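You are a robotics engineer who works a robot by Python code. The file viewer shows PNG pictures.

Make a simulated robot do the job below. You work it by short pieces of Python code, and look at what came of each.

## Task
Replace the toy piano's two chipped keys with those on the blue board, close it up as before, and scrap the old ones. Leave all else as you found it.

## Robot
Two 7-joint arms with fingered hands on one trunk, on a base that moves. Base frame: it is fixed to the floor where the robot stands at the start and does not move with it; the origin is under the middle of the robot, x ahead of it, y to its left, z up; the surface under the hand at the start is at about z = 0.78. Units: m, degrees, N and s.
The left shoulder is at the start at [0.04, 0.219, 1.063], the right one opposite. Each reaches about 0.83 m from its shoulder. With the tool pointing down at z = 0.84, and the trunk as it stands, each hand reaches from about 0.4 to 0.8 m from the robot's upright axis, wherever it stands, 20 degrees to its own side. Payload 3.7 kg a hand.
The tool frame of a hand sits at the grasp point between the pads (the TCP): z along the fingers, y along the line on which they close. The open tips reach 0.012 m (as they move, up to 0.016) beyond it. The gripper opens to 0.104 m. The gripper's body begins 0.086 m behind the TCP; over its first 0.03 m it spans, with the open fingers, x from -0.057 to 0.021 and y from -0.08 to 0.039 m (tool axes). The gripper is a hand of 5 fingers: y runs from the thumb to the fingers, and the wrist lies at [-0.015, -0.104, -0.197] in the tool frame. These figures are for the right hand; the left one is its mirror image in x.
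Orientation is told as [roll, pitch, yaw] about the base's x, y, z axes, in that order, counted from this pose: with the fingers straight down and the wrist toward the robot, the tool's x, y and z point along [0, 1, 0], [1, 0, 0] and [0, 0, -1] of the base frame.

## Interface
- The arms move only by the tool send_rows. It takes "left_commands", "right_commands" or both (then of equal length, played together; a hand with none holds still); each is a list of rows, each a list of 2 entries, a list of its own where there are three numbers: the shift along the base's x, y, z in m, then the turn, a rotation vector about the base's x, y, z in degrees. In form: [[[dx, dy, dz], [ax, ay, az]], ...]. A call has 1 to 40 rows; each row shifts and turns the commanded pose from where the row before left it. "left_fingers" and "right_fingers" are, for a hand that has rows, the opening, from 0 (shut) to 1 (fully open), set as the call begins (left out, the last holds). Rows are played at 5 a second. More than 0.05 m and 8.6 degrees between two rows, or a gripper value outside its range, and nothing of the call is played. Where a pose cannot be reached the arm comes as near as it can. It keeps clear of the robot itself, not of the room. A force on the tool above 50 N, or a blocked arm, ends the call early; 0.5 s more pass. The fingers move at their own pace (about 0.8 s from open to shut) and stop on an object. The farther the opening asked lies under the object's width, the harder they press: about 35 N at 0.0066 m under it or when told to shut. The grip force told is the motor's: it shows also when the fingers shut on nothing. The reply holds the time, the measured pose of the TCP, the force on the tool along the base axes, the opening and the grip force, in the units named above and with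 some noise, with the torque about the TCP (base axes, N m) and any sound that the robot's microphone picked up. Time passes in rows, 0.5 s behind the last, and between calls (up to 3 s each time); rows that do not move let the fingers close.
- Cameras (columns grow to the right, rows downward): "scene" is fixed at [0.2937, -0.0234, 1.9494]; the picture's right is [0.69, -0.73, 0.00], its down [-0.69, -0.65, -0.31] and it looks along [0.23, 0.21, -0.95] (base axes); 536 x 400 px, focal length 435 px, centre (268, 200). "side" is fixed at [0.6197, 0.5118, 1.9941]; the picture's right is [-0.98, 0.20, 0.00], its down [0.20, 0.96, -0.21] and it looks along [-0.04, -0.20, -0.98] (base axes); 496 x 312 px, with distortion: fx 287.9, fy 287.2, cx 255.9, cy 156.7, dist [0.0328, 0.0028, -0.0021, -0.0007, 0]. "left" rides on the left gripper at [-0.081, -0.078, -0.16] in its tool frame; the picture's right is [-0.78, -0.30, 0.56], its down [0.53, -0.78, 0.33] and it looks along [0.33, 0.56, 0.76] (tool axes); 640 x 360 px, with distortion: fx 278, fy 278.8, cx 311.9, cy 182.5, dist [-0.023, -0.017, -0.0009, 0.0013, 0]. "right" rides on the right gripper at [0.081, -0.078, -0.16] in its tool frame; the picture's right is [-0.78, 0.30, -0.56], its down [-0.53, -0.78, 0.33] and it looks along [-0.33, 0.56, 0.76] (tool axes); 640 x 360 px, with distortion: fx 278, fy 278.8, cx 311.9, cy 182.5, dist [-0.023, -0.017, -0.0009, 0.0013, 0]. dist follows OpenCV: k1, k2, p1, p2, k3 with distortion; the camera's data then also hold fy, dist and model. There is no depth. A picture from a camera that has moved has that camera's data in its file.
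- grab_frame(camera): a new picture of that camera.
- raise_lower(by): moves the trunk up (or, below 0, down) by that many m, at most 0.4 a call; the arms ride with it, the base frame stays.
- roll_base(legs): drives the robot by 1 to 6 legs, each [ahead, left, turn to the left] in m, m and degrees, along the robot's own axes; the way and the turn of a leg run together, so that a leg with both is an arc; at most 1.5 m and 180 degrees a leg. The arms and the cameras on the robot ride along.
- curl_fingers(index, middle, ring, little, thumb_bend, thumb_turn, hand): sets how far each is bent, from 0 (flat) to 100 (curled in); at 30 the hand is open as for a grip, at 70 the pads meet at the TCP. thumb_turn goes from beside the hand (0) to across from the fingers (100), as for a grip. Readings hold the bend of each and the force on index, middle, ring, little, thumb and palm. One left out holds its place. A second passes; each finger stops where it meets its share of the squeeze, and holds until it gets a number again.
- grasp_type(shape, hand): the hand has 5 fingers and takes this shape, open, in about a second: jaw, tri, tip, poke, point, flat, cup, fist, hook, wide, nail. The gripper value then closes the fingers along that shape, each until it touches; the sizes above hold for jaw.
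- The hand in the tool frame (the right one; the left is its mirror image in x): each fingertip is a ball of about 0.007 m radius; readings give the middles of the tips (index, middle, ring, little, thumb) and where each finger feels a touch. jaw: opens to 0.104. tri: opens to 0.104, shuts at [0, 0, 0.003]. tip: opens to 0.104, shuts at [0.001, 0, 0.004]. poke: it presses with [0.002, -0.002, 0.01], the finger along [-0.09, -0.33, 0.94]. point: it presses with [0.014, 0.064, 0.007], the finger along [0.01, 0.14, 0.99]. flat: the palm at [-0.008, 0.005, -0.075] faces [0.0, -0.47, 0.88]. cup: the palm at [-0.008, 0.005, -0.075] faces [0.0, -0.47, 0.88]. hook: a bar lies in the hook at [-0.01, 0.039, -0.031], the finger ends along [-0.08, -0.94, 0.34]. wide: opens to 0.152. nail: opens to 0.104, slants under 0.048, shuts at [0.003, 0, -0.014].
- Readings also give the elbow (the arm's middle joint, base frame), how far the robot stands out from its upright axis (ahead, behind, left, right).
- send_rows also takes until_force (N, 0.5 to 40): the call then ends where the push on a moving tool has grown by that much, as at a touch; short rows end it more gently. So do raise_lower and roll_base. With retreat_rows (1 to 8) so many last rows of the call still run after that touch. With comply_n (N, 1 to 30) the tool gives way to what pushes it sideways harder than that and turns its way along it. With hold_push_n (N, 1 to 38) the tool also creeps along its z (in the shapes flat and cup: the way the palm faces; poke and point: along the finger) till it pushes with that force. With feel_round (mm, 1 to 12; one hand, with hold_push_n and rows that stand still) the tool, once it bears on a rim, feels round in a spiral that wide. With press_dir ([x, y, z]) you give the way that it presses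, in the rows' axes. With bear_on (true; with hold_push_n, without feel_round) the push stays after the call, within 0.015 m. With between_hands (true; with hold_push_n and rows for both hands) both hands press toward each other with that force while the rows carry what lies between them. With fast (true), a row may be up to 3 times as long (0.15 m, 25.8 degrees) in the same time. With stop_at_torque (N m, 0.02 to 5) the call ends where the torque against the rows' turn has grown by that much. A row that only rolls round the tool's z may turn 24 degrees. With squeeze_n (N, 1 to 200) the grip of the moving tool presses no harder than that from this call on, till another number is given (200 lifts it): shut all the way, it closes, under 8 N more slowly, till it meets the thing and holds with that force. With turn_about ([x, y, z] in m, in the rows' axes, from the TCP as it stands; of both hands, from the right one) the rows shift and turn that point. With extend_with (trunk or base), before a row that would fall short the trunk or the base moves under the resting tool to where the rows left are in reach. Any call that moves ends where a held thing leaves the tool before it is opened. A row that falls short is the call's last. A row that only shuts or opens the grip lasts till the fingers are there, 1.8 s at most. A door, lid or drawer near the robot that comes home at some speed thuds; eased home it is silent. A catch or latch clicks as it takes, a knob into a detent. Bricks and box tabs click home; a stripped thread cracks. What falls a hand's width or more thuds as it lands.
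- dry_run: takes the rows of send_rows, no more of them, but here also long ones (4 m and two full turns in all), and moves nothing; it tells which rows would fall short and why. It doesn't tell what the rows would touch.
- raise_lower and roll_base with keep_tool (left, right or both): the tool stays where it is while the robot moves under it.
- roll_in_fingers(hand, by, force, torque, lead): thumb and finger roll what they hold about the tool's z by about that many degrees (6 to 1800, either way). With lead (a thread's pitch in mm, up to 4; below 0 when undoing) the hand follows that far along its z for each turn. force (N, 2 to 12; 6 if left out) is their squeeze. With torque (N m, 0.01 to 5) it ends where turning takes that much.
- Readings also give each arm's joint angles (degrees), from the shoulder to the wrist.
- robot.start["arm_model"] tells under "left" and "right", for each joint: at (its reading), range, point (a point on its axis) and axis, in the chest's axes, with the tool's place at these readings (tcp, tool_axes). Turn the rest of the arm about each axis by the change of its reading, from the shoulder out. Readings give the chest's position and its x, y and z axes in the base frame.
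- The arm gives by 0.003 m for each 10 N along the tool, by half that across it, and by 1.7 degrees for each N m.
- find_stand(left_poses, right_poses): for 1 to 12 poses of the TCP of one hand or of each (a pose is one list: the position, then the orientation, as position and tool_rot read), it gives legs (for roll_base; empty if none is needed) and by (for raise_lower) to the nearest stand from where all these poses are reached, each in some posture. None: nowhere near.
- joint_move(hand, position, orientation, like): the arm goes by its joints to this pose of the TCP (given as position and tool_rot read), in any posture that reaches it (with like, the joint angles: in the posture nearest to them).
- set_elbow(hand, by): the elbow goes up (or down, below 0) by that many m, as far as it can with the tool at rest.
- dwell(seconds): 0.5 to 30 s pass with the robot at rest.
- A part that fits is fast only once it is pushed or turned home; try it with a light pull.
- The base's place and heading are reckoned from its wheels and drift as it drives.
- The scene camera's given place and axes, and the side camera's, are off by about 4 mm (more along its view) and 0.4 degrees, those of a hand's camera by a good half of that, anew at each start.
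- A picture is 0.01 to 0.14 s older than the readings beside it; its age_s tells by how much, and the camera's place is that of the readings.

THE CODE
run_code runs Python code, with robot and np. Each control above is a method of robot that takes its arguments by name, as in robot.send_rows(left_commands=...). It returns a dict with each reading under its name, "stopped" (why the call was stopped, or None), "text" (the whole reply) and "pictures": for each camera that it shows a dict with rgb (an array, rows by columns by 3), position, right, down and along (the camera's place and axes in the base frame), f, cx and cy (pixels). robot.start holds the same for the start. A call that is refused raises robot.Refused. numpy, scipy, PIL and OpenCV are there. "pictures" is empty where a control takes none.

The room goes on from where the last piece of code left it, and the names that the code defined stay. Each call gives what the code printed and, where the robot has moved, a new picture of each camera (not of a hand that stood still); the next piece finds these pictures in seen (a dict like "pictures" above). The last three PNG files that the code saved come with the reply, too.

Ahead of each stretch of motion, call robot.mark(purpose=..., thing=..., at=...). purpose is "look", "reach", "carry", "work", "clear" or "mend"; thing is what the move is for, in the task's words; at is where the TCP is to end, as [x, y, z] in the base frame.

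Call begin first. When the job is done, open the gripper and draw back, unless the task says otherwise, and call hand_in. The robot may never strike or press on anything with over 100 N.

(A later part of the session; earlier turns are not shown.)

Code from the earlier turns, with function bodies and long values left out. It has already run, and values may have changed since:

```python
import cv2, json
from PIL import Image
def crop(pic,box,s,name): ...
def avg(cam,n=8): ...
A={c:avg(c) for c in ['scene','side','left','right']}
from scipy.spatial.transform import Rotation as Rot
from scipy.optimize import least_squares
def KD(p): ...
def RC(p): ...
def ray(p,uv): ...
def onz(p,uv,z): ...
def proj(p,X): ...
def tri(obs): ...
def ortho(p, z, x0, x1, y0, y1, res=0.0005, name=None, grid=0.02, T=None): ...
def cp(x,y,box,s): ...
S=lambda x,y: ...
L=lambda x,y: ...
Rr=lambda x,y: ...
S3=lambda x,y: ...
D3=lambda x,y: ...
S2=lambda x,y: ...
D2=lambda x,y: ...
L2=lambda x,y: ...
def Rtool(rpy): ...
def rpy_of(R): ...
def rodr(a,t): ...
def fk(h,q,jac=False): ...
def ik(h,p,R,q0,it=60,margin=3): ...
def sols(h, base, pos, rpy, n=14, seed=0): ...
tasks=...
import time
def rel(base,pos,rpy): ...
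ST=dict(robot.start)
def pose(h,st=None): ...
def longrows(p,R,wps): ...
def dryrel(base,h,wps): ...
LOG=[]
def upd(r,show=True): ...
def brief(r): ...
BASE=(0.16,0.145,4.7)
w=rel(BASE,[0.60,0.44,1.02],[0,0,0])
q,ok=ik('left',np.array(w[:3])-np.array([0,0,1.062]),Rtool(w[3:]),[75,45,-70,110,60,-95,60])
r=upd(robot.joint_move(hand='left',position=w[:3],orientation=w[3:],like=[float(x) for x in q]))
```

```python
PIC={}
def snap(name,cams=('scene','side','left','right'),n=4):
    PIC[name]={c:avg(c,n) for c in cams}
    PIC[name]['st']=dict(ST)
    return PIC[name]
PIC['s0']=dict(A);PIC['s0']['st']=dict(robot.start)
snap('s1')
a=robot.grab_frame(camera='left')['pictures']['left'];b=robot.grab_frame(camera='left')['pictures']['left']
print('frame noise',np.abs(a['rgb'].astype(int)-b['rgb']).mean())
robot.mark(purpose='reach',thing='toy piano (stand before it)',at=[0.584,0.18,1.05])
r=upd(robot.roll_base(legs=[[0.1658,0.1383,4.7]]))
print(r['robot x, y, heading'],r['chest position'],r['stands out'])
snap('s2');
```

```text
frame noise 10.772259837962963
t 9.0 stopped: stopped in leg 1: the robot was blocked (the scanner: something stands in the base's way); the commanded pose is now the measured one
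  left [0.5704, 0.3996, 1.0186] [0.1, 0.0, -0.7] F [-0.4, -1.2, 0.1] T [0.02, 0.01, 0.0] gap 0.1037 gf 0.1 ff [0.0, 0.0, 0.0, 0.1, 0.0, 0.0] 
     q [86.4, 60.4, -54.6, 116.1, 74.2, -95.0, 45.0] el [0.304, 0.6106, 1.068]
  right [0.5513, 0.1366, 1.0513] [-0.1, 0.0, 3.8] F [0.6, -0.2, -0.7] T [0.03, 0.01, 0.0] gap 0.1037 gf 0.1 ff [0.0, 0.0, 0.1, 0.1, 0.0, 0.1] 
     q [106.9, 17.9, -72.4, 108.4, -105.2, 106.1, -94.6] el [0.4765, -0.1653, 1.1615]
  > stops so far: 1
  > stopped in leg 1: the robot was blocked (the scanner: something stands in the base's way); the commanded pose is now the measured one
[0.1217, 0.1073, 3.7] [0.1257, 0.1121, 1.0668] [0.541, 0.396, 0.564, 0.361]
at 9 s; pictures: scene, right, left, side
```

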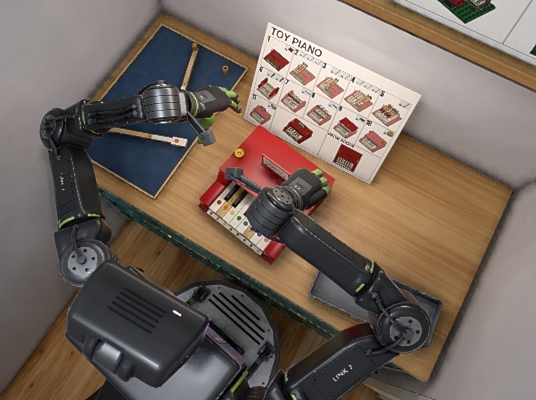

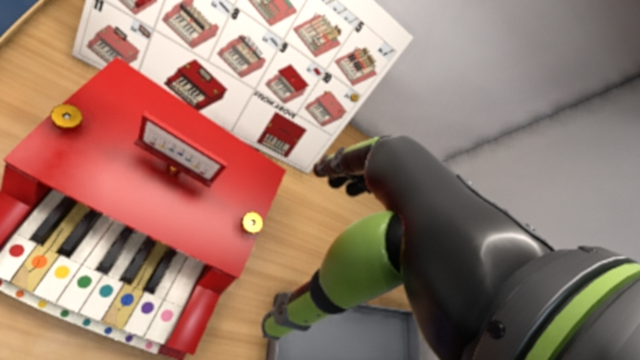

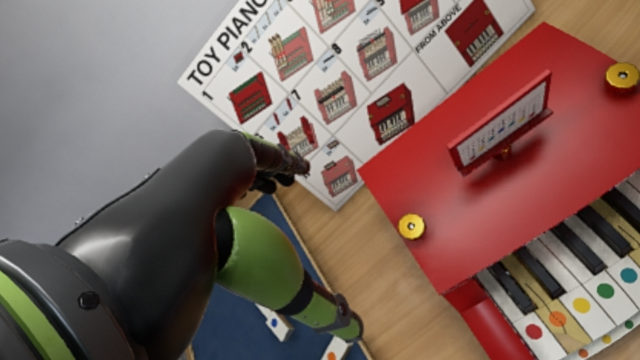

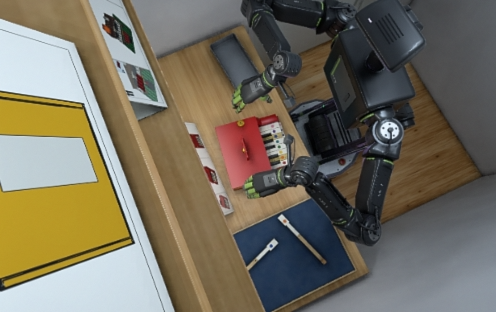

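```python
from scipy import ndimage as ndi
def blob(p,X,rad,res=0.0002,mode='center',dbg=None):
    # centroid of a round patch near X on the plane z=X[2]; returns pixel
    X=np.array(X,float)
    for it in range(3):
        h=rad*2.2
        im=ortho(p,X[2],X[0]-h,X[0]+h,X[1]-h,X[1]+h,res,None,0).astype(float)
        n=im.shape[0];m=im.shape[1];yy,xx=np.mgrid[:n,:m];rr=np.hypot(yy-h/res,xx-h/res)*res
        if mode=='brass':
            sc=im[...,1]-0.35*im[...,0]-0.0*im[...,2]
            sc=np.minimum(sc,np.median(sc[(rr<rad*0.75)&(rr>rad*0.35)]))
            lo=np.median(sc[(rr>rad*1.25)&(rr<rad*1.5)]);hi=sc.max();mask=sc>(lo+hi)/2
        else:
            cc=np.median(im[rr<rad*0.5],0);cb=np.median(im[(rr>rad*1.3)&(rr<rad*1.6)],0)
            mask=np.linalg.norm(im-cc,axis=2)<0.5*np.linalg.norm(cc-cb)
        mask=ndi.binary_fill_holes(mask);mask=ndi.binary_opening(mask,iterations=max(1,int(rad*0.25/res)))
        lab,k=ndi.label(mask)
        if k==0: return None
        best=min(range(1,k+1),key=lambda i:rr[lab==i].mean());mk=lab==best
        r0,c0=ndi.center_of_mass(mk);X=np.array([X[0]+h-r0*res,X[1]+h-c0*res,X[2]]);ra=np.sqrt(mk.sum()/np.pi)*res
    if dbg is not None:
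        o=im.astype(np.uint8).copy();o[mk^ndi.binary_erosion(mk)]=(0,255,0);dbg.append(cv2.resize(o,(90,90)))
    return proj(p,X)[0],ra,X
names=['red','orange','yellow','green','teal','blue','purple','pink']
ex=np.array([np.cos(np.radians(4.7)),np.sin(np.radians(4.7)),0]);ey=np.array([-ex[1],ex[0],0])
X0={n:np.array([0.4688,0.2478,0.8265])+ey*0.0235*(3-i) for i,n in enumerate(names)}
X0['nutL']=np.array([0.586,0.359,0.889]);X0['nutR']=np.array([0.6047,0.1345,0.889])
X0['nb_dot']=np.array([0.588,0.634,0.803]);X0['no_dot']=np.array([0.512,0.551,0.803])
OBS=[];rowsim=[]
for s,c in [('s0','scene'),('s0','side'),('s0','left'),('s0','right'),('s1','left'),('s2','left'),('s2','right')]:
    p=PIC[s][c];dbg=[]
    for n,X in X0.items():
        uv=proj(p,X)[0];H,W=p['rgb'].shape[:2];b=None;k=len(dbg)
        if 8<uv[0]<W-8 and 8<uv[1]<H-8:
            b=blob(p,X,0.0125 if 'nut' in n else 0.006,mode='brass' if 'nut' in n else 'center',dbg=dbg)
        if len(dbg)==k: dbg.append(np.zeros((90,90,3),np.uint8))
        if b is not None: OBS.append([s,c,n,b[0],b[1]]);cv2.putText(dbg[-1],'%.1f'%(b[1]*1e3),(2,12),0,0.4,(0,255,255),1)
    rowsim.append(np.hstack(dbg))
Image.fromarray(np.vstack(rowsim)).save('a.png')
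```

```text
at 9 s; pictures: a.png
```

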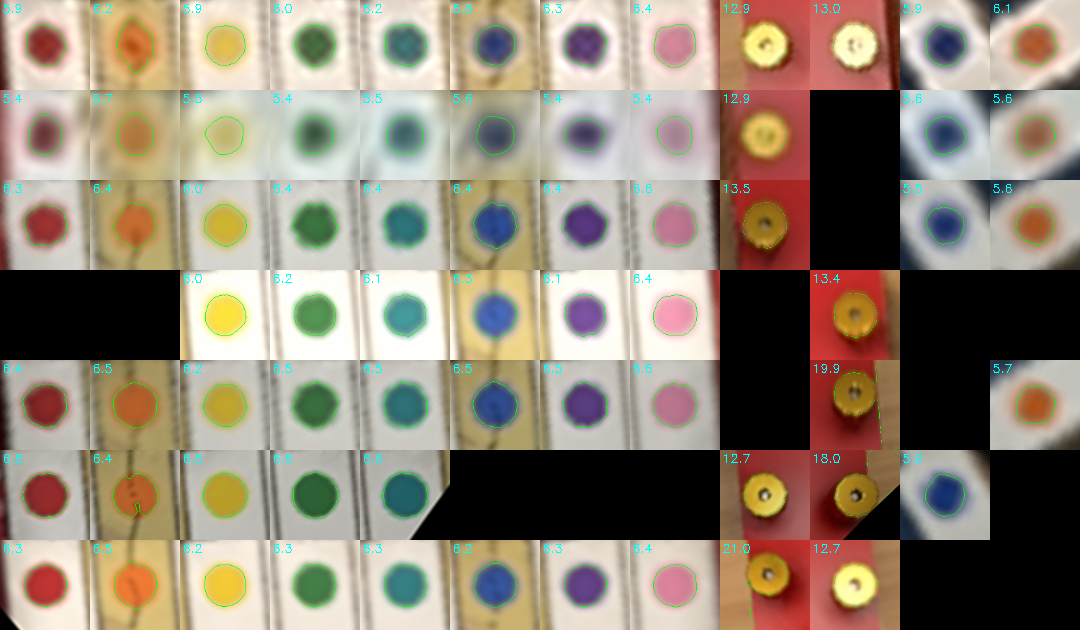

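```python
OBS=[o for o in OBS if not('nut' in o[2])]
def tiles(items,h=0.02,res=0.0002,cols=7,name='a.png'):
    # items: (pic,X,label); ortho tiles centred on X, ticks each 5 mm
    T=[];n=int(round(2*h/res))
    for p,X,lb in items:
        im=ortho(p,X[2],X[0]-h,X[0]+h,X[1]-h,X[1]+h,res,None,0)[:n,:n].copy()
        cv2.drawMarker(im,(n//2,n//2),(0,255,255),cv2.MARKER_CROSS,9,1)
        cv2.putText(im,lb,(2,12),0,0.4,(0,255,255),1);T.append(im)
    while len(T)%cols: T.append(np.zeros((n,n,3),np.uint8))
    Image.fromarray(np.vstack([np.hstack(T[i:i+cols]) for i in range(0,len(T),cols)])).save(name)
VW=[('s0','scene'),('s0','side'),('s0','left'),('s0','right'),('s1','left'),('s2','left'),('s2','right')]
X0['lidFL']=np.array([0.5205,0.37,0.875]);X0['lidFR']=np.array([0.5413,0.1127,0.875]);X0['lidBL']=np.array([0.6889,0.384,0.875]);X0['lidBR']=np.array([0.710,0.1265,0.875])
tiles([(PIC[s][c],X0[n],s+c[:2]+n) for n in ['nutL','nutR','lidFL','lidFR','lidBL','lidBR'] for s,c in VW])
sh={'TL':tri([S3(805,67),(PIC['s1']['left'],np.array([117,117.5])),(PIC['s2']['left'],np.array([177,83.]))]),'BR':tri([S3(1113,552),Rr(1078,347),(PIC['s1']['left'],np.array([399,46.]))]),'TR':tri([S3(1264,287),(PIC['s2']['right'],np.array([412,39.]))])}
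print(sh)
```

```text
{'TL': (array([0.8522, 0.5062, 1.0435]), array([-0.336 ,  0.0498,  0.6016,  0.1436, -0.4224, -0.2945])), 'BR': (array([0.8105, 0.0595, 0.7756]), array([-0.116 ,  0.1542,  0.5221, -0.2109,  0.0025,  0.3715])), 'TR': (array([0.9521, 0.0926, 1.0362]), array([ 0.7098,  1.6071, -0.401 , -1.0625]))}
at 9 s; pictures: a.png
```

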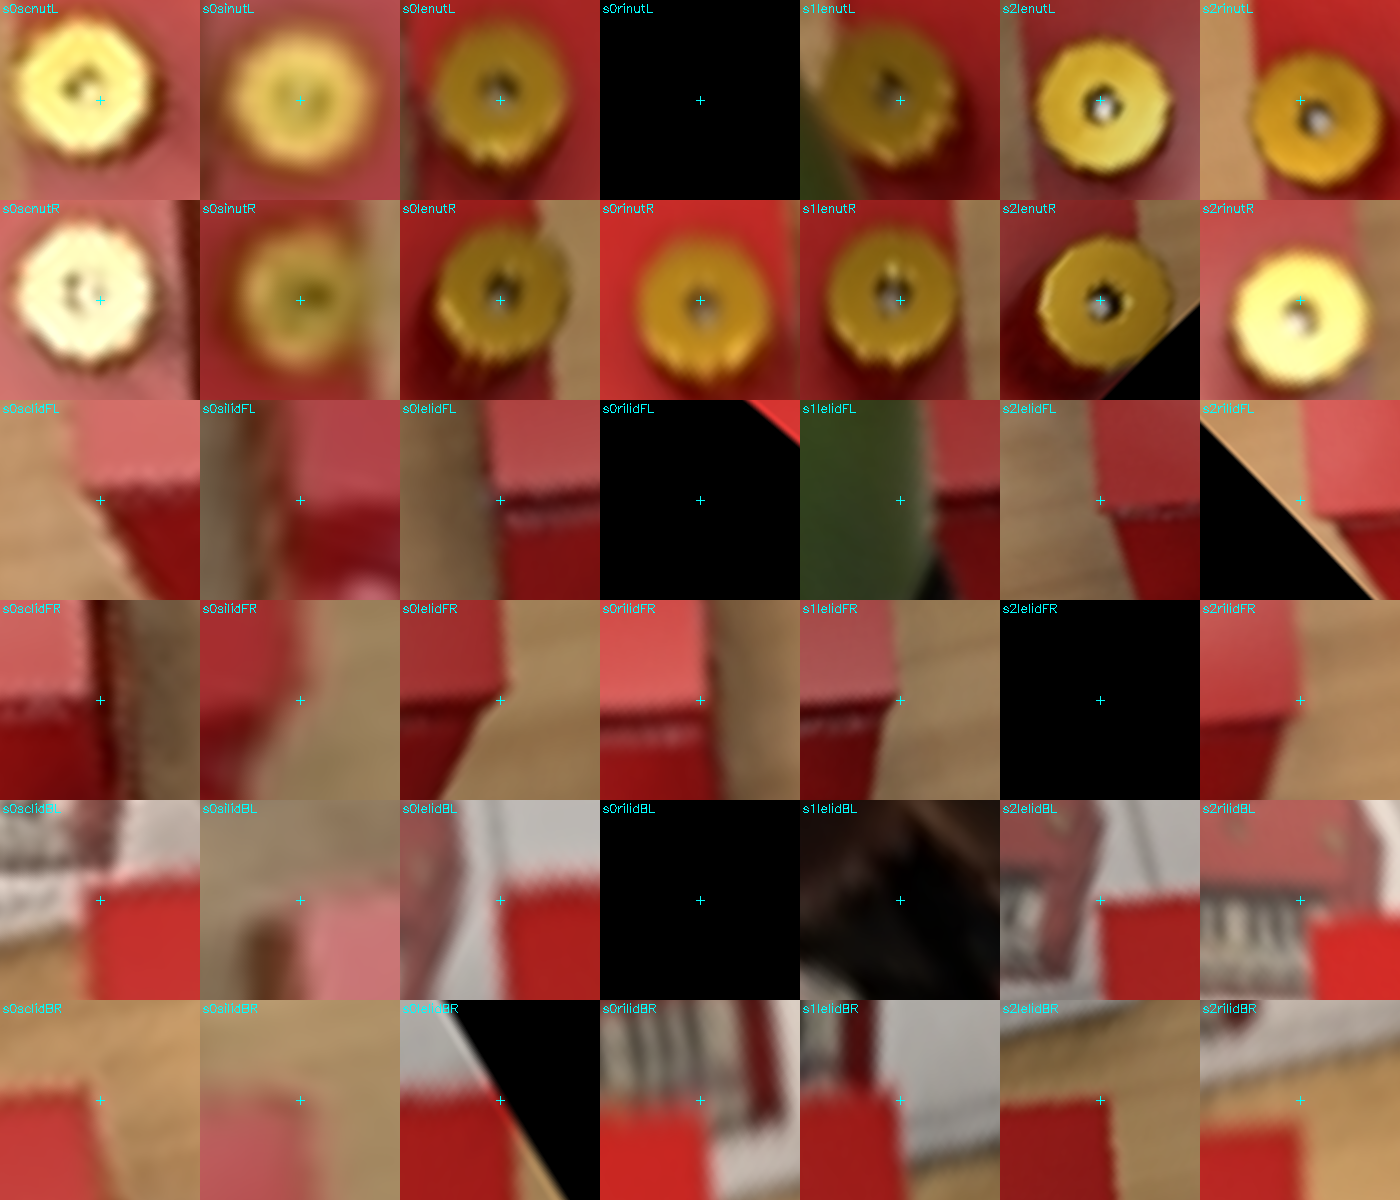

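```python
def tile_uv(p,X,c,r,h=0.02,res=0.0002): return proj(p,[X[0]+h-r*res,X[1]+h-c*res,X[2]])[0]
man={'nutL':[(85,88),(100,100),(100,89),None,(89,90),(103,105),(117,118)],'nutR':[(84,92),(103,97),(103,90),(103,103),(93,92),(105,101),(101,117)],
'lidFL':[(80,87),None,(97,93),None,None,(99,112),(108,114)],'lidFR':[(95,93),None,(110,90),(110,103),(100,93),None,(105,112)],
'lidBL':[(83,85),(97,90),(97,88),None,None,(98,103),(108,120)],'lidBR':[(90,87),None,None,(110,105),(95,88),(110,97),(102,122)]}
for n,l in man.items():
    for (s,c),m in zip(VW,l):
        if m: OBS.append([s,c,n,tile_uv(PIC[s][c],X0[n],*m),0])
# sheet patches
sBL=np.array([0.7085,0.4715,0.781]);sU=sh['BR'][0]-sBL;sU[2]=0;sV=np.array([0.8522,0.5062,1.041])-sBL
def sheetim(p,res=0.001):
    a=np.arange(0,np.linalg.norm(sU),res)/np.linalg.norm(sU);b=np.arange(np.linalg.norm(sV),0,-res)/np.linalg.norm(sV)
    Aa,Bb=np.meshgrid(a,b);pts=sBL+Aa[...,None]*sU+Bb[...,None]*sV
    uv=proj(p,pts.reshape(-1,3)).astype(np.float32).reshape(Aa.shape+(2,))
    return cv2.remap(p['rgb'],uv[...,0],uv[...,1],cv2.INTER_CUBIC),pts
def sheetobs(s,c,p=None):
    p=p or PIC[s][c];im,pts=sheetim(p);g=cv2.GaussianBlur(im[...,1].astype(np.float32),(0,0),1.5 if c!='scene' else 0.1);out=[]
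    for k,(cx,cy) in enumerate(SP):
        x=int(cx*g.shape[1]);y=int(cy*g.shape[0]);t=SREF[y-24:y+25,x-26:x+27];y0=max(0,y-34);x0=max(0,x-36);wnd=g[y0:y+35,x0:x+37]
        if (im[y-24:y+25,x-26:x+27].sum(2)==0).mean()>0.01: continue
        m=cv2.matchTemplate(wnd,t,cv2.TM_CCOEFF_NORMED);j,i=np.unravel_index(m.argmax(),m.shape)
        if m.max()<0.9 or not(0<j<m.shape[0]-1 and 0<i<m.shape[1]-1): continue
        di=0.5*(m[j,i-1]-m[j,i+1])/(m[j,i-1]-2*m[j,i]+m[j,i+1]);dj=0.5*(m[j-1,i]-m[j+1,i])/(m[j-1,i]-2*m[j,i]+m[j+1,i])
        X=pts[y,x]+(x0+i+di+26-x)*0.001*sU/np.linalg.norm(sU)-(y0+j+dj+24-y)*0.001*sV/np.linalg.norm(sV)
        X0.setdefault('sh%d'%k,pts[y,x]);out.append([s,c,'sh%d'%k,proj(p,X)[0],0])
    return out
SP=[(x/1600,y/1130) for x,y in [(190,310),(490,320),(800,320),(1110,320),(1410,320),(190,650),(490,650),(800,650),(1110,650),(1410,650),(190,980),(650,945),(1260,950)]]
SREF=sheetim(PIC['s0']['scene'])[0][...,1].astype(np.float32)
for s,c in VW:
    if c!='side':
        o=sheetobs(s,c);OBS+=o;print(s,c,len(o))
CAL={c:np.zeros(6) for c in('scene','side','left','right')};DRIFT={'pre':np.zeros(3)};VC={}
FRAME={'s0':'pre','s1':'pre'}
def corr(p,c,s=None,cal=None,drift=None,vc=None):
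    cal=CAL if cal is None else cal;drift=DRIFT if drift is None else drift;vc=VC if vc is None else vc
    d=cal[c].copy()
    if (s,c) in vc: d=d+vc[(s,c)]
    R=RC(p);q=dict(p);pos=np.array(p['position'])+R.T@d[:3];R=Rot.from_rotvec(d[3:]).as_matrix()@R
    fr='pre' if c in('scene','side') else FRAME.get(s)
    if fr:
        dr=drift[fr];Rz=rodr([0,0,1.],dr[2]);pos=Rz@pos+np.array([dr[0],dr[1],0]);R=R@Rz.T
    q['position']=pos;q['right'],q['down'],q['along']=R;return q
XP={}
def BA(OBS,verbose=True,extra=None):
    cnt={}
    for o in OBS: cnt[o[2]]=cnt.get(o[2],0)+1
    ob=[o for o in OBS if cnt[o[2]]>=2];pn=sorted({o[2] for o in ob});cams=list(CAL);frs=list(DRIFT)
    views=sorted({(o[0],o[1]) for o in ob});hv=[v for v in views if v[1] in('left','right')]
    grp={v:[o for o in ob if (o[0],o[1])==v] for v in views};idx={v:[pn.index(o[2]) for o in grp[v]] for v in views};uvs={v:np.array([o[3] for o in grp[v]]) for v in views}
    def un(x):
        cal={c:x[6*i:6*i+6] for i,c in enumerate(cams)};k=24
        dr={f:x[k+3*i:k+3*i+3] for i,f in enumerate(frs)};k+=3*len(frs)
        vc={v:x[k+6*i:k+6*i+6] for i,v in enumerate(hv)};k+=6*len(hv)
        return cal,dr,vc,x[k:].reshape(-1,3)
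    def res(x):
        cal,dr,vc,Pn=un(x);r=[]
        for v in views: r.append(((proj(corr(PIC[v[0]][v[1]],v[1],v[0],cal,dr,vc),Pn[idx[v]])-uvs[v])/0.25).ravel())
        for c in cams:
            k=1 if c in('scene','side') else 0.6
            r.append(cal[c]/(k*np.array([.003,.003,.006,.005,.005,.005])))
        for f in frs: r.append(dr[f]/np.array([.006,.006,.008]))
        for v in hv: r.append(vc[v]/np.array([.0002]*3+[.0008]*3))
        Pd=dict(zip(pn,Pn))
        r.append(np.array([Pd[n][2]-Pd['green'][2] for n in names]+[Pd['nutL'][2]-Pd['nutR'][2]]+[Pd[n][2]-Pd['lidFL'][2] for n in('lidFR','lidBL','lidBR')])/0.0003)
        if extra: r.append(extra(Pd))
        return np.concatenate(r)
    x=np.r_[np.concatenate([CAL[c] for c in cams]),np.concatenate([DRIFT[f] for f in frs]),np.concatenate([VC.get(v,np.zeros(6)) for v in hv]),np.concatenate([XP.get(n,X0.get(n)) for n in pn])]
    r=least_squares(res,x,loss='soft_l1',f_scale=2,x_scale=0.001,max_nfev=40)
    cal,dr,vc,Pn=un(r.x);CAL.update(cal);DRIFT.update(dr);VC.update(vc);XP.update(dict(zip(pn,Pn)))
    sd=np.sqrt(np.diag(np.linalg.pinv(r.jac.T@r.jac)));SD=dict(zip(pn,un(sd)[3]))
    if verbose:
        for c in cams: print(c,(CAL[c][:3]*1e3).round(1),np.degrees(CAL[c][3:]).round(2))
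        print('drift',{f:(DRIFT[f]*1e3).round(1) for f in frs})
        for v in views:
            e=proj(corr(PIC[v[0]][v[1]],v[1],v[0]),Pn[idx[v]])-uvs[v];print(v,len(e),'rms %.2f max %.2f'%(np.sqrt((e**2).mean()),np.abs(e).max()))
        for n in pn:
            if not n.startswith('sh'): print(n,XP[n],(SD[n]*1e3).round(1))
BA(OBS)
```

```text
s0 scene 13
s0 left 7
s0 right 1
s1 left 6
s2 left 6
s2 right 7
scene [2.2 0.8 2.9] [0.13 0.12 0.2 ]
side [ 0.5 -0.3  5.4] [ 0.02 -0.05 -0.13]
left [1.  0.5 0.4] [ 0.07 -0.07  0.01]
right [ 0.3 -2.4 -4.1] [ 0.15 -0.13  0.23]
drift {'pre': array([-0.7, -3.3,  3.7])}
('s0', 'left') 22 rms 0.07 max 0.21
('s0', 'right') 10 rms 0.12 max 0.27
('s0', 'scene') 29 rms 0.09 max 0.32
('s0', 'side') 13 rms 0.10 max 0.42
('s1', 'left') 19 rms 0.10 max 0.28
('s2', 'left') 17 rms 0.10 max 0.30
('s2', 'right') 21 rms 0.14 max 0.60
blue [0.4692 0.2001 0.8281] [1.8 1.4 2.4]
green [0.4652 0.2468 0.8281] [1.8 1.4 2.3]
lidBL [0.6854 0.3837 0.8764] [2.  1.5 2.3]
lidBR [0.7076 0.1259 0.8764] [2.  1.5 2.3]
lidFL [0.517  0.3694 0.8764] [1.8 1.5 2.3]
lidFR [0.5394 0.111  0.8763] [1.8 1.4 2.3]
nb_dot [0.5814 0.6285 0.8054] [2.1 1.9 2.8]
no_dot [0.5073 0.5466 0.8052] [2.  1.7 2.7]
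nutL [0.583  0.3576 0.89  ] [1.9 1.5 2.3]
nutR [0.6026 0.1344 0.89  ] [1.9 1.5 2.3]
orange [0.4613 0.2935 0.8281] [1.8 1.4 2.3]
pink [0.4732 0.1531 0.8281] [1.8 1.4 2.4]
purple [0.4712 0.1768 0.8281] [1.8 1.4 2.4]
red [0.4592 0.317  0.8281] [1.8 1.4 2.3]
teal [0.4672 0.2234 0.8281] [1.8 1.4 2.3]
yellow [0.4632 0.2702 0.8281] [1.8 1.4 2.3]
at 9 s; pictures: none, as the robot has not moved
```

```python
def CV(s,c): return corr(PIC[s][c],c,s)
def tipsW(h,st):
    p,R=pose(h,st);return p+np.array(st[h+'_fingertips'])@R.T
def overlay(p,box,s,pts=(),balls=(),name=None,lines=(),gain=1.0):
    x0,y0,x1,y1=box;im=cv2.resize(np.ascontiguousarray(p['rgb'][y0:y1,x0:x1]),None,fx=s,fy=s,interpolation=cv2.INTER_CUBIC)
    if gain!=1: im=(255*(im/255.)**(1/gain)).astype(np.uint8)
    f=lambda X:((proj(p,X)-[x0,y0]+0.5)*s-0.5)
    for X in pts: cv2.drawMarker(im,tuple(int(round(v)) for v in f(X)[0]),(0,255,255),cv2.MARKER_CROSS,9,1)
    for X,rad in balls:
        d=X-p['position'];d/=np.linalg.norm(d);a=np.cross(d,[0,0,1.]);a/=np.linalg.norm(a);b=np.cross(d,a);t=np.linspace(0,2*np.pi,40)
        cv2.polylines(im,[np.round(f(X+rad*(np.outer(np.cos(t),a)+np.outer(np.sin(t),b)))).astype(np.int32)],True,(0,255,255),1)
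    for Ln in lines: cv2.polylines(im,[np.round(f(np.array(Ln))).astype(np.int32)],False,(0,255,0),1)
    if name: Image.fromarray(im).save(name)
    return im
st=PIC['s2']['st']
a=overlay(CV('s2','left'),(240,130,380,360),5,balls=[(X,0.007) for X in tipsW('left',st)],gain=1.6)
b=overlay(CV('s2','right'),(245,130,385,360),5,balls=[(X,0.007) for X in tipsW('right',st)],gain=1.6)
Image.fromarray(np.hstack([a,b])).save('a.png')
overlay(CV('s2','left'),(380,50,600,260),6,name='b.png',gain=1.3)
overlay(CV('s2','right'),(40,80,280,250),6,name='c.png',gain=1.3);
```

```text
at 9 s; pictures: a.png, b.png, c.png
```

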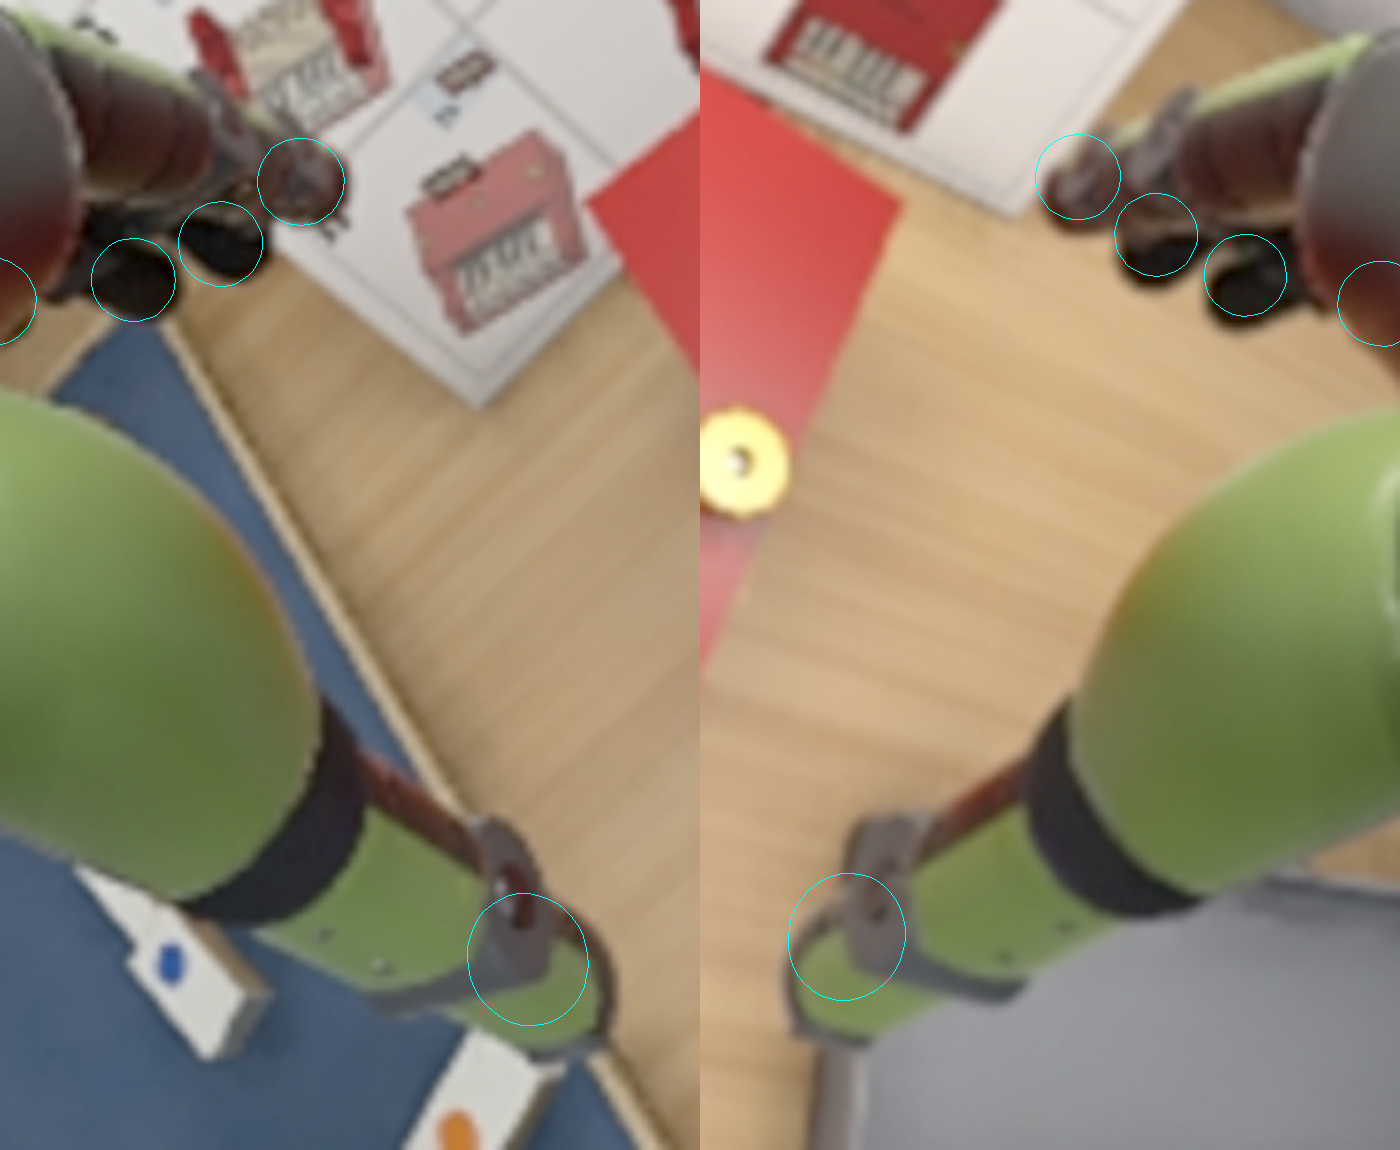

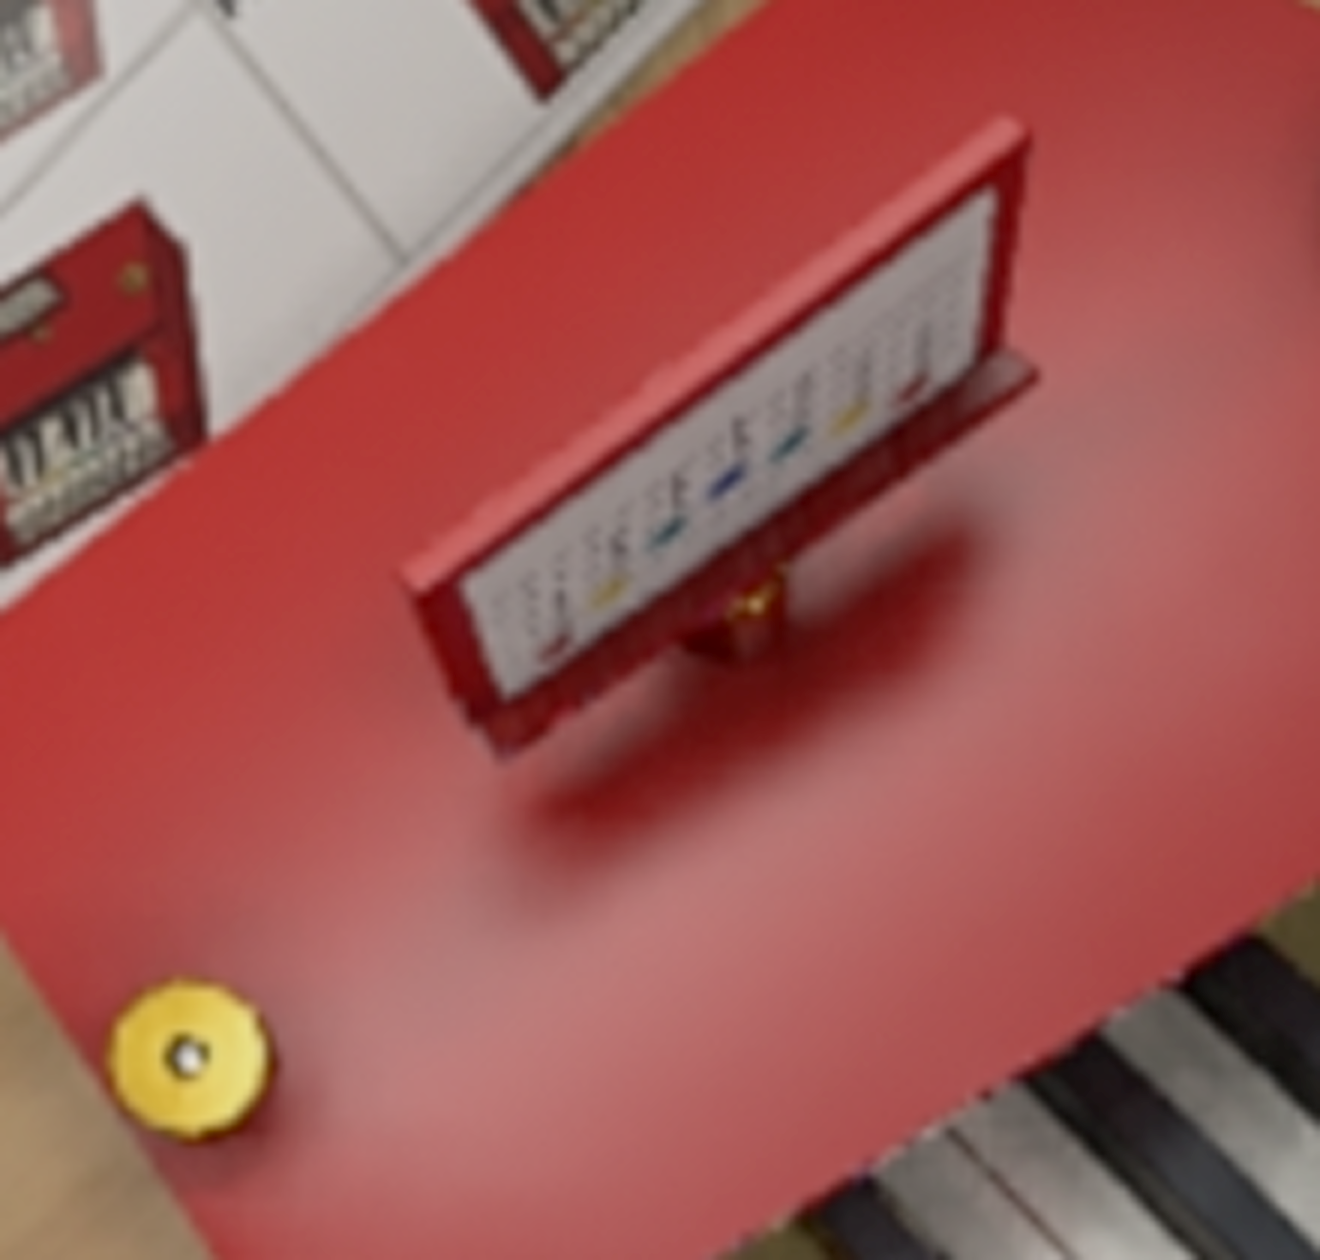

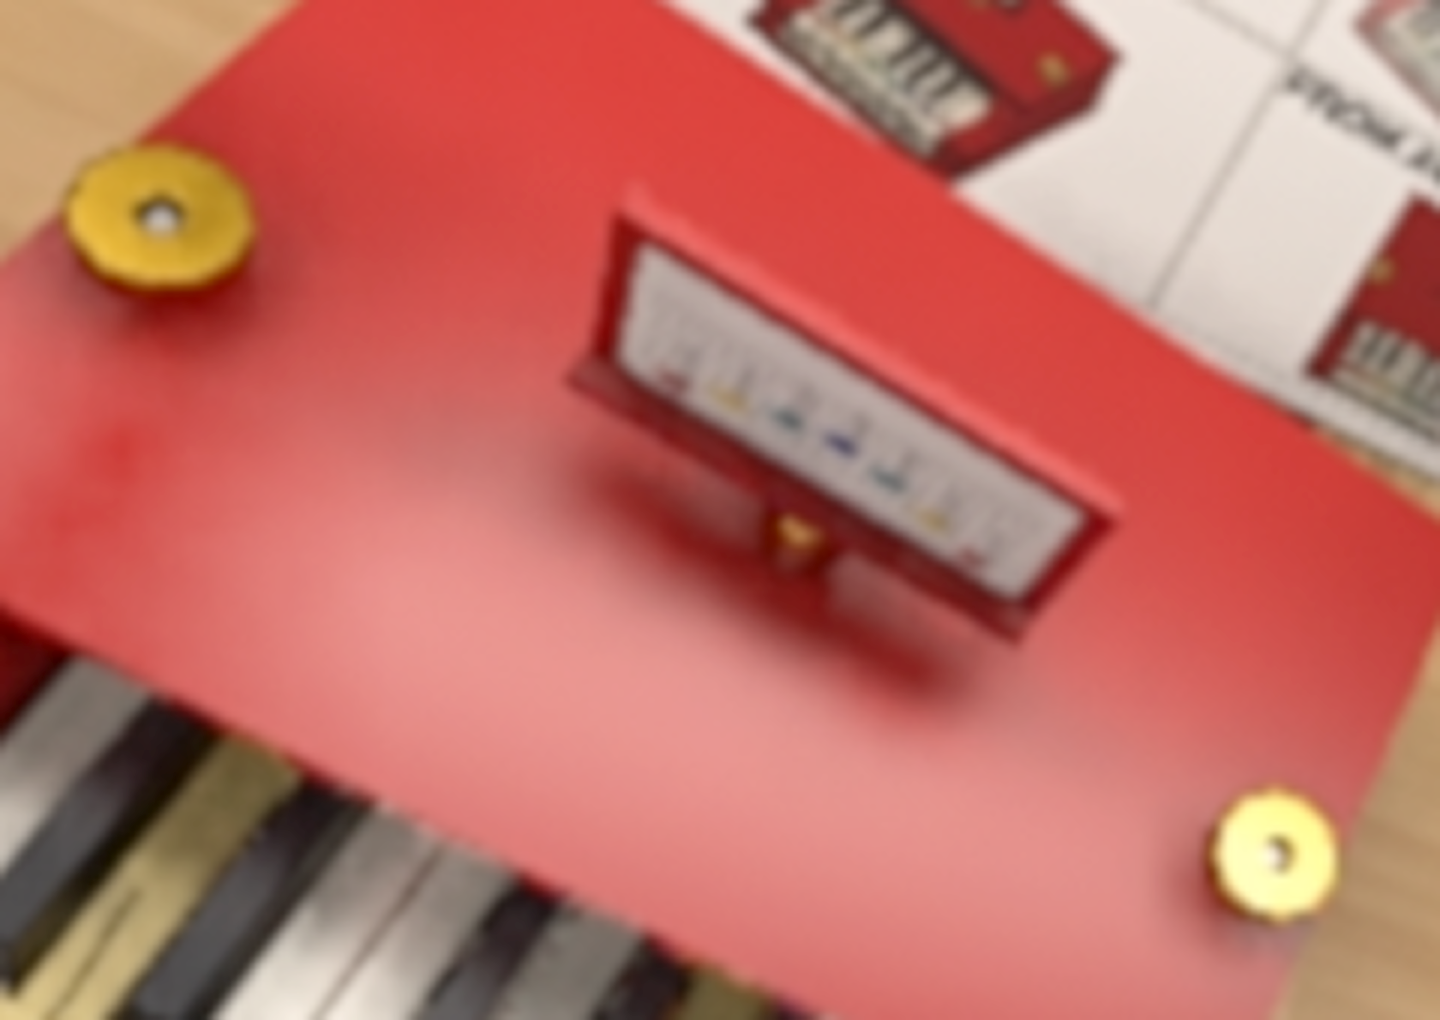

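```python
from scipy.spatial.transform import Slerp
YAW=4.95;ex=np.array([np.cos(np.radians(YAW)),np.sin(np.radians(YAW)),0]);ey=np.array([-ex[1],ex[0],0]);ez=np.array([0,0,1.])
HE={'left':[],'right':[]}
def he_add(h,p,st):
    t,R=pose(h,st);HE[h].append((R.T@(np.array(p['position'])-t),R.T@RC(p).T))
for s in PIC:
    for h in HE: he_add(h,PIC[s][h],PIC[s]['st'])
def he(h):
    Mx=np.diag([-1,1,1.]);o='left' if h=='right' else 'right'
    ts=[x[0] for x in HE[h]]+[Mx@x[0] for x in HE[o]];Rs=[x[1] for x in HE[h]]+[Mx@x[1]@Mx for x in HE[o]]
    return np.mean(ts,0),Rot.from_matrix(np.array(Rs)).mean().as_matrix()
def tool_from_cam(h,p):
    t,Rc=he(h);R=RC(p).T@Rc.T;return np.array(p['position'])-R@t,R
def now(h):
    return tool_from_cam(h,robot.grab_frame(camera=h)['pictures'][h])
for h in HE: print(h,he(h)[0],[x[0] for x in HE[h]],now(h)[0],rpy_of(now(h)[1]).round(2))
def asR(rp): return Rtool(rp) if np.ndim(rp)==1 else np.array(rp)
def plan(p,R,wps,v=0.035,w=7.0,blend=0.025,n=None,ease=True):
    Ps=[np.array(p,float)];Rs=[R]
    for pos,rp in wps: Ps.append(np.array(pos,float));Rs.append(Rs[-1] if rp is None else asR(rp))
    Ps=np.array(Ps);rot=Rot.from_matrix(np.array(Rs))
    seg=np.linalg.norm(np.diff(Ps,axis=0),axis=1);ang=np.array([(rot[i+1]*rot[i].inv()).magnitude() for i in range(len(seg))])*180/np.pi
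    cost=np.maximum(np.maximum(seg/v,ang/w),1e-4);c=np.r_[0,np.cumsum(cost)];sl=Slerp(c,rot)
    def P(s):
        q=np.array([np.interp(s,c,Ps[:,k]) for k in range(3)])
        for i in range(1,len(Ps)-1):
            b=min(blend/max(seg[i-1],1e-6)*cost[i-1],blend/max(seg[i],1e-6)*cost[i],0.49*cost[i-1],0.49*cost[i])
            if b>0 and abs(s-c[i])<b:
                u=(s-c[i]+b)/(2*b);a=Ps[i]-(Ps[i]-Ps[i-1])*b/cost[i-1];d=Ps[i]+(Ps[i+1]-Ps[i])*b/cost[i]
                q=(1-u)**2*a+2*u*(1-u)*Ps[i]+u*u*d
        return q
    N=n or int(np.ceil(c[-1]+(2.0 if ease and c[-1]>1 else 0)))
    wt=np.ones(N)
    if ease and N>=3:
        k=np.arange(N);wt=np.minimum(1,np.minimum((k+1)/2.5,(N-k)/3.0))
    ss=np.cumsum(wt)/wt.sum()*c[-1];rows=[];pp=Ps[0];rr=rot[0]
    for s in ss:
        s=min(s,c[-1]);q=P(s);r2=sl([s])[0]
        rows.append([[float(x) for x in q-pp],[float(x) for x in (r2*rr.inv()).as_rotvec(degrees=True)]]);pp=q;rr=r2
    return rows
Z=[[0.,0.,0.],[0.,0.,0.]]
def go(left=None,right=None,lf=None,rf=None,v=0.035,w=7.0,blend=0.025,dry=False,tail=0,show=True,check=True,**kw):
    W={h:x for h,x in(('left',left),('right',right)) if x is not None};cur={h:now(h) for h in W}
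    N=max(len(plan(*cur[h],W[h],v,w,blend)) for h in W)
    a={h+'_commands':plan(*cur[h],W[h],v,w,blend,n=N)+[Z]*tail for h in W}
    if dry or check:
        t=robot.dry_run(**a)['text']
        if dry: print(N,t);return
        if 'short' in t: raise RuntimeError(t)
    if lf is not None: a['left_fingers']=float(lf)
    if rf is not None: a['right_fingers']=float(rf)
    return send(show=show,**a,**kw)
def send(show=True,**a):
    r=upd(robot.send_rows(**a),show)
    for h in HE:
        if h in r.get('pictures',{}): he_add(h,r['pictures'][h],r)
    return r
op=lambda g:g/0.104
L3=lambda x:[round(float(a),4) for a in x]
nL=XP['nutL'].copy();nR=XP['nutR'].copy()
go(left=[(nL+[0,0,0.04],[0,0,-15])],right=[(nR+[0,0,0.04],[0,0,25])],dry=True)
robot.mark(purpose='reach',thing='thumb nuts of the piano lid',at=L3(nR+[0,0,0.04]))
upd(robot.grasp_type(shape='tip',hand='right'),False);r=upd(robot.grasp_type(shape='tip',hand='left'),False)
r=go(left=[(nL+[0,0,0.04],[0,0,-15])],right=[(nR+[0,0,0.04],[0,0,25])],lf=op(0.044),rf=op(0.044))
print(r['left_fingertips'],r['right_fingertips'],r['left_bend'])
snap('s3');
```

```text
left [-0.0797 -0.0787 -0.1591] [array([-0.0808, -0.0779, -0.1587]), array([-0.0807, -0.0773, -0.1596]), array([-0.081 , -0.079 , -0.1587])] [0.5702 0.3981 1.0182] [ 0.03 -0.04 -0.69]
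right [ 0.0797 -0.0787 -0.1591] [array([ 0.0784, -0.078 , -0.1594]), array([ 0.0782, -0.0783, -0.1593]), array([ 0.0789, -0.0819, -0.1589])] [0.5479 0.1358 1.0509] [-0.06  0.13  3.85]
6 every row is in reach
left fingertips at the last pose, as now bent (base frame): [[0.636, 0.337, 0.929], [0.642, 0.353, 0.928], [0.647, 0.37, 0.932], [0.648, 0.385, 0.951], [0.525, 0.374, 0.93]]
right fingertips at the last pose, as now bent (base frame): [[0.654, 0.164, 0.928], [0.662, 0.149, 0.927], [0.669, 0.134, 0.931], [0.673, 0.119, 0.95], [0.55, 0.109, 0.929]]
t 13.3 stopped: None
  left [0.5819, 0.3569, 0.9307] [-0.2, -0.1, -15.2] F [0.2, -0.3, -0.4] T [-0.01, 0.0, 0.01] gap 0.0413 gf 0.0 ff [0.0, 0.0, 0.0, 0.1, 0.1, 0.1] 
     q [73.9, 60.0, -58.1, 119.0, 69.4, -79.4, 36.3] el [0.3024, 0.6062, 1.0326]
  right [0.6027, 0.1341, 0.9308] [0.1, 0.0, 25.0] F [-0.2, 0.6, -0.9] T [0.02, -0.03, 0.0] gap 0.0427 gf 0.0 ff [0.0, 0.0, 0.0, 0.0, 0.0, 0.0] 
     q [93.8, 27.2, -83.2, 109.7, -116.7, 79.2, -117.0] el [0.4771, -0.2119, 1.0904]
  > left joints allow a turn about the tool's z of: [190.0, -160.0]
  > right joints allow a turn about the tool's z of: [320.0, -40.0]
  > stops so far: 1
[[0.0002, 0.0295, 0.0038], [0.0092, -0.0036, -0.0469], [0.0245, -0.0068, -0.0546], [0.0366, -0.008, -0.0612], [0.0002, -0.0297, 0.0033]] [[-0.0002, 0.0291, 0.0038], [-0.01, -0.0043, -0.0466], [-0.0249, -0.0067, -0.0547], [-0.0368, -0.008, -0.0616], [0.0004, -0.0304, 0.0032]] [53.0, 93.0, 95.0, 96.0, 54.0, 100.0]
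at 13 s; pictures: scene, right, left, side
```

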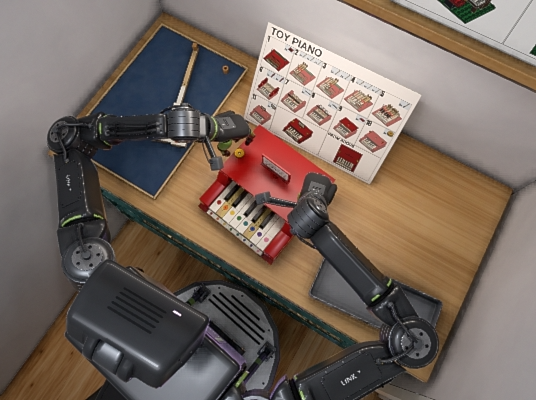

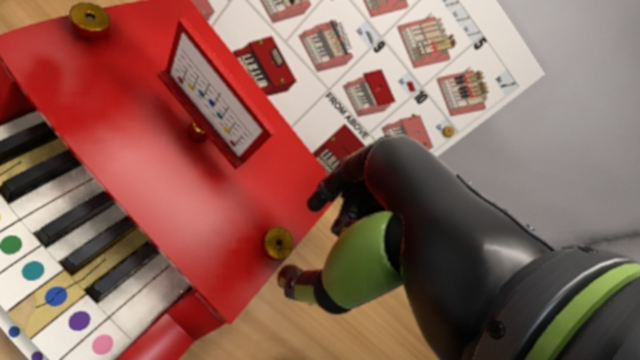

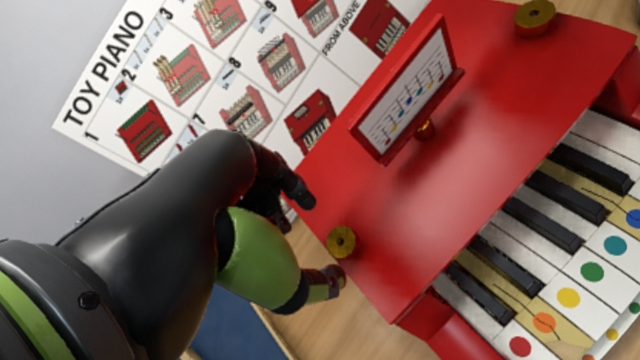

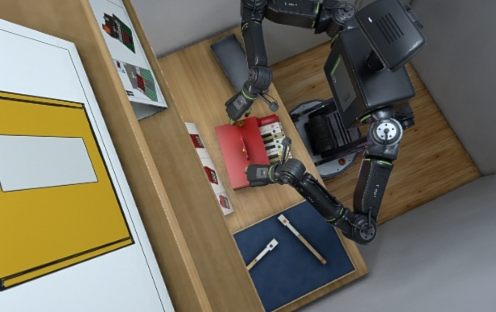

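```python
for h in HE:
    del HE[h][2]
    for x in HE[h]: print(h,x[0],x[1].T.ravel().round(3))
def he(h):
    return np.mean([x[0] for x in HE[h]],0),Rot.from_matrix(np.array([x[1] for x in HE[h]])).mean().as_matrix()
for h in HE: print(h,now(h)[0],rpy_of(now(h)[1]).round(2),ST[h+'_position'])
def dotobs(s,c,nm=names,dbg=None):
    p=CV(s,c);out=[]
    for n in nm:
        X=XP[n];uv=proj(p,X)[0];H,W=p['rgb'].shape[:2]
        if 14<uv[0]<W-14 and 14<uv[1]<H-14:
            b=blob(p,X,0.0062,dbg=dbg)
            if b is not None and 0.0054<b[1]<0.0069 and np.linalg.norm(b[2]-X)<0.005: out.append([s,c,n,b[0],b[1]])
    return out
for c in('left','right'):
    o=dotobs('s3',c)+sheetobs('s3',c);OBS+=o;print(c,[x[2] for x in o])
tiles([(CV('s3',c),XP[n],c+n) for c in('left','right') for n in ['nutL','nutR','lidFL','lidFR','lidBL','lidBR']],cols=6)
a=overlay(CV('s3','left'),(490,0,590,60),7,gain=1.5);b=overlay(CV('s3','right'),(40,0,140,60),7,gain=1.5)
Image.fromarray(np.hstack([a,b])).save('b.png')
a=overlay(CV('s3','left'),(340,0,480,180),5,gain=1.5);b=overlay(CV('s3','right'),(145,0,285,180),5,gain=1.5)
Image.fromarray(np.hstack([a,b])).save('c.png')
```

```text
left [-0.0808 -0.0779 -0.1587] [-0.775 -0.296  0.559  0.536 -0.776  0.332  0.335  0.557  0.76 ]
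left [-0.0807 -0.0773 -0.1596] [-0.775 -0.296  0.558  0.535 -0.777  0.331  0.335  0.555  0.761]
right [ 0.0784 -0.078  -0.1594] [-0.776  0.297 -0.557 -0.535 -0.777  0.331 -0.335  0.555  0.762]
right [ 0.0782 -0.0783 -0.1593] [-0.776  0.297 -0.557 -0.535 -0.777  0.332 -0.334  0.556  0.761]
left [0.5799 0.3579 0.9303] [ -0.19   0.03 -15.17] [0.5819, 0.3569, 0.9307]
right [0.6002 0.1358 0.9307] [ 0.04 -0.01 24.87] [0.6027, 0.1341, 0.9308]
left ['red', 'orange', 'yellow', 'green', 'teal', 'sh0', 'sh1', 'sh7', 'sh11', 'sh12']
right ['teal', 'blue', 'purple', 'pink', 'sh3', 'sh4', 'sh7', 'sh8', 'sh11']
at 13 s; pictures: a.png, b.png, c.png
```

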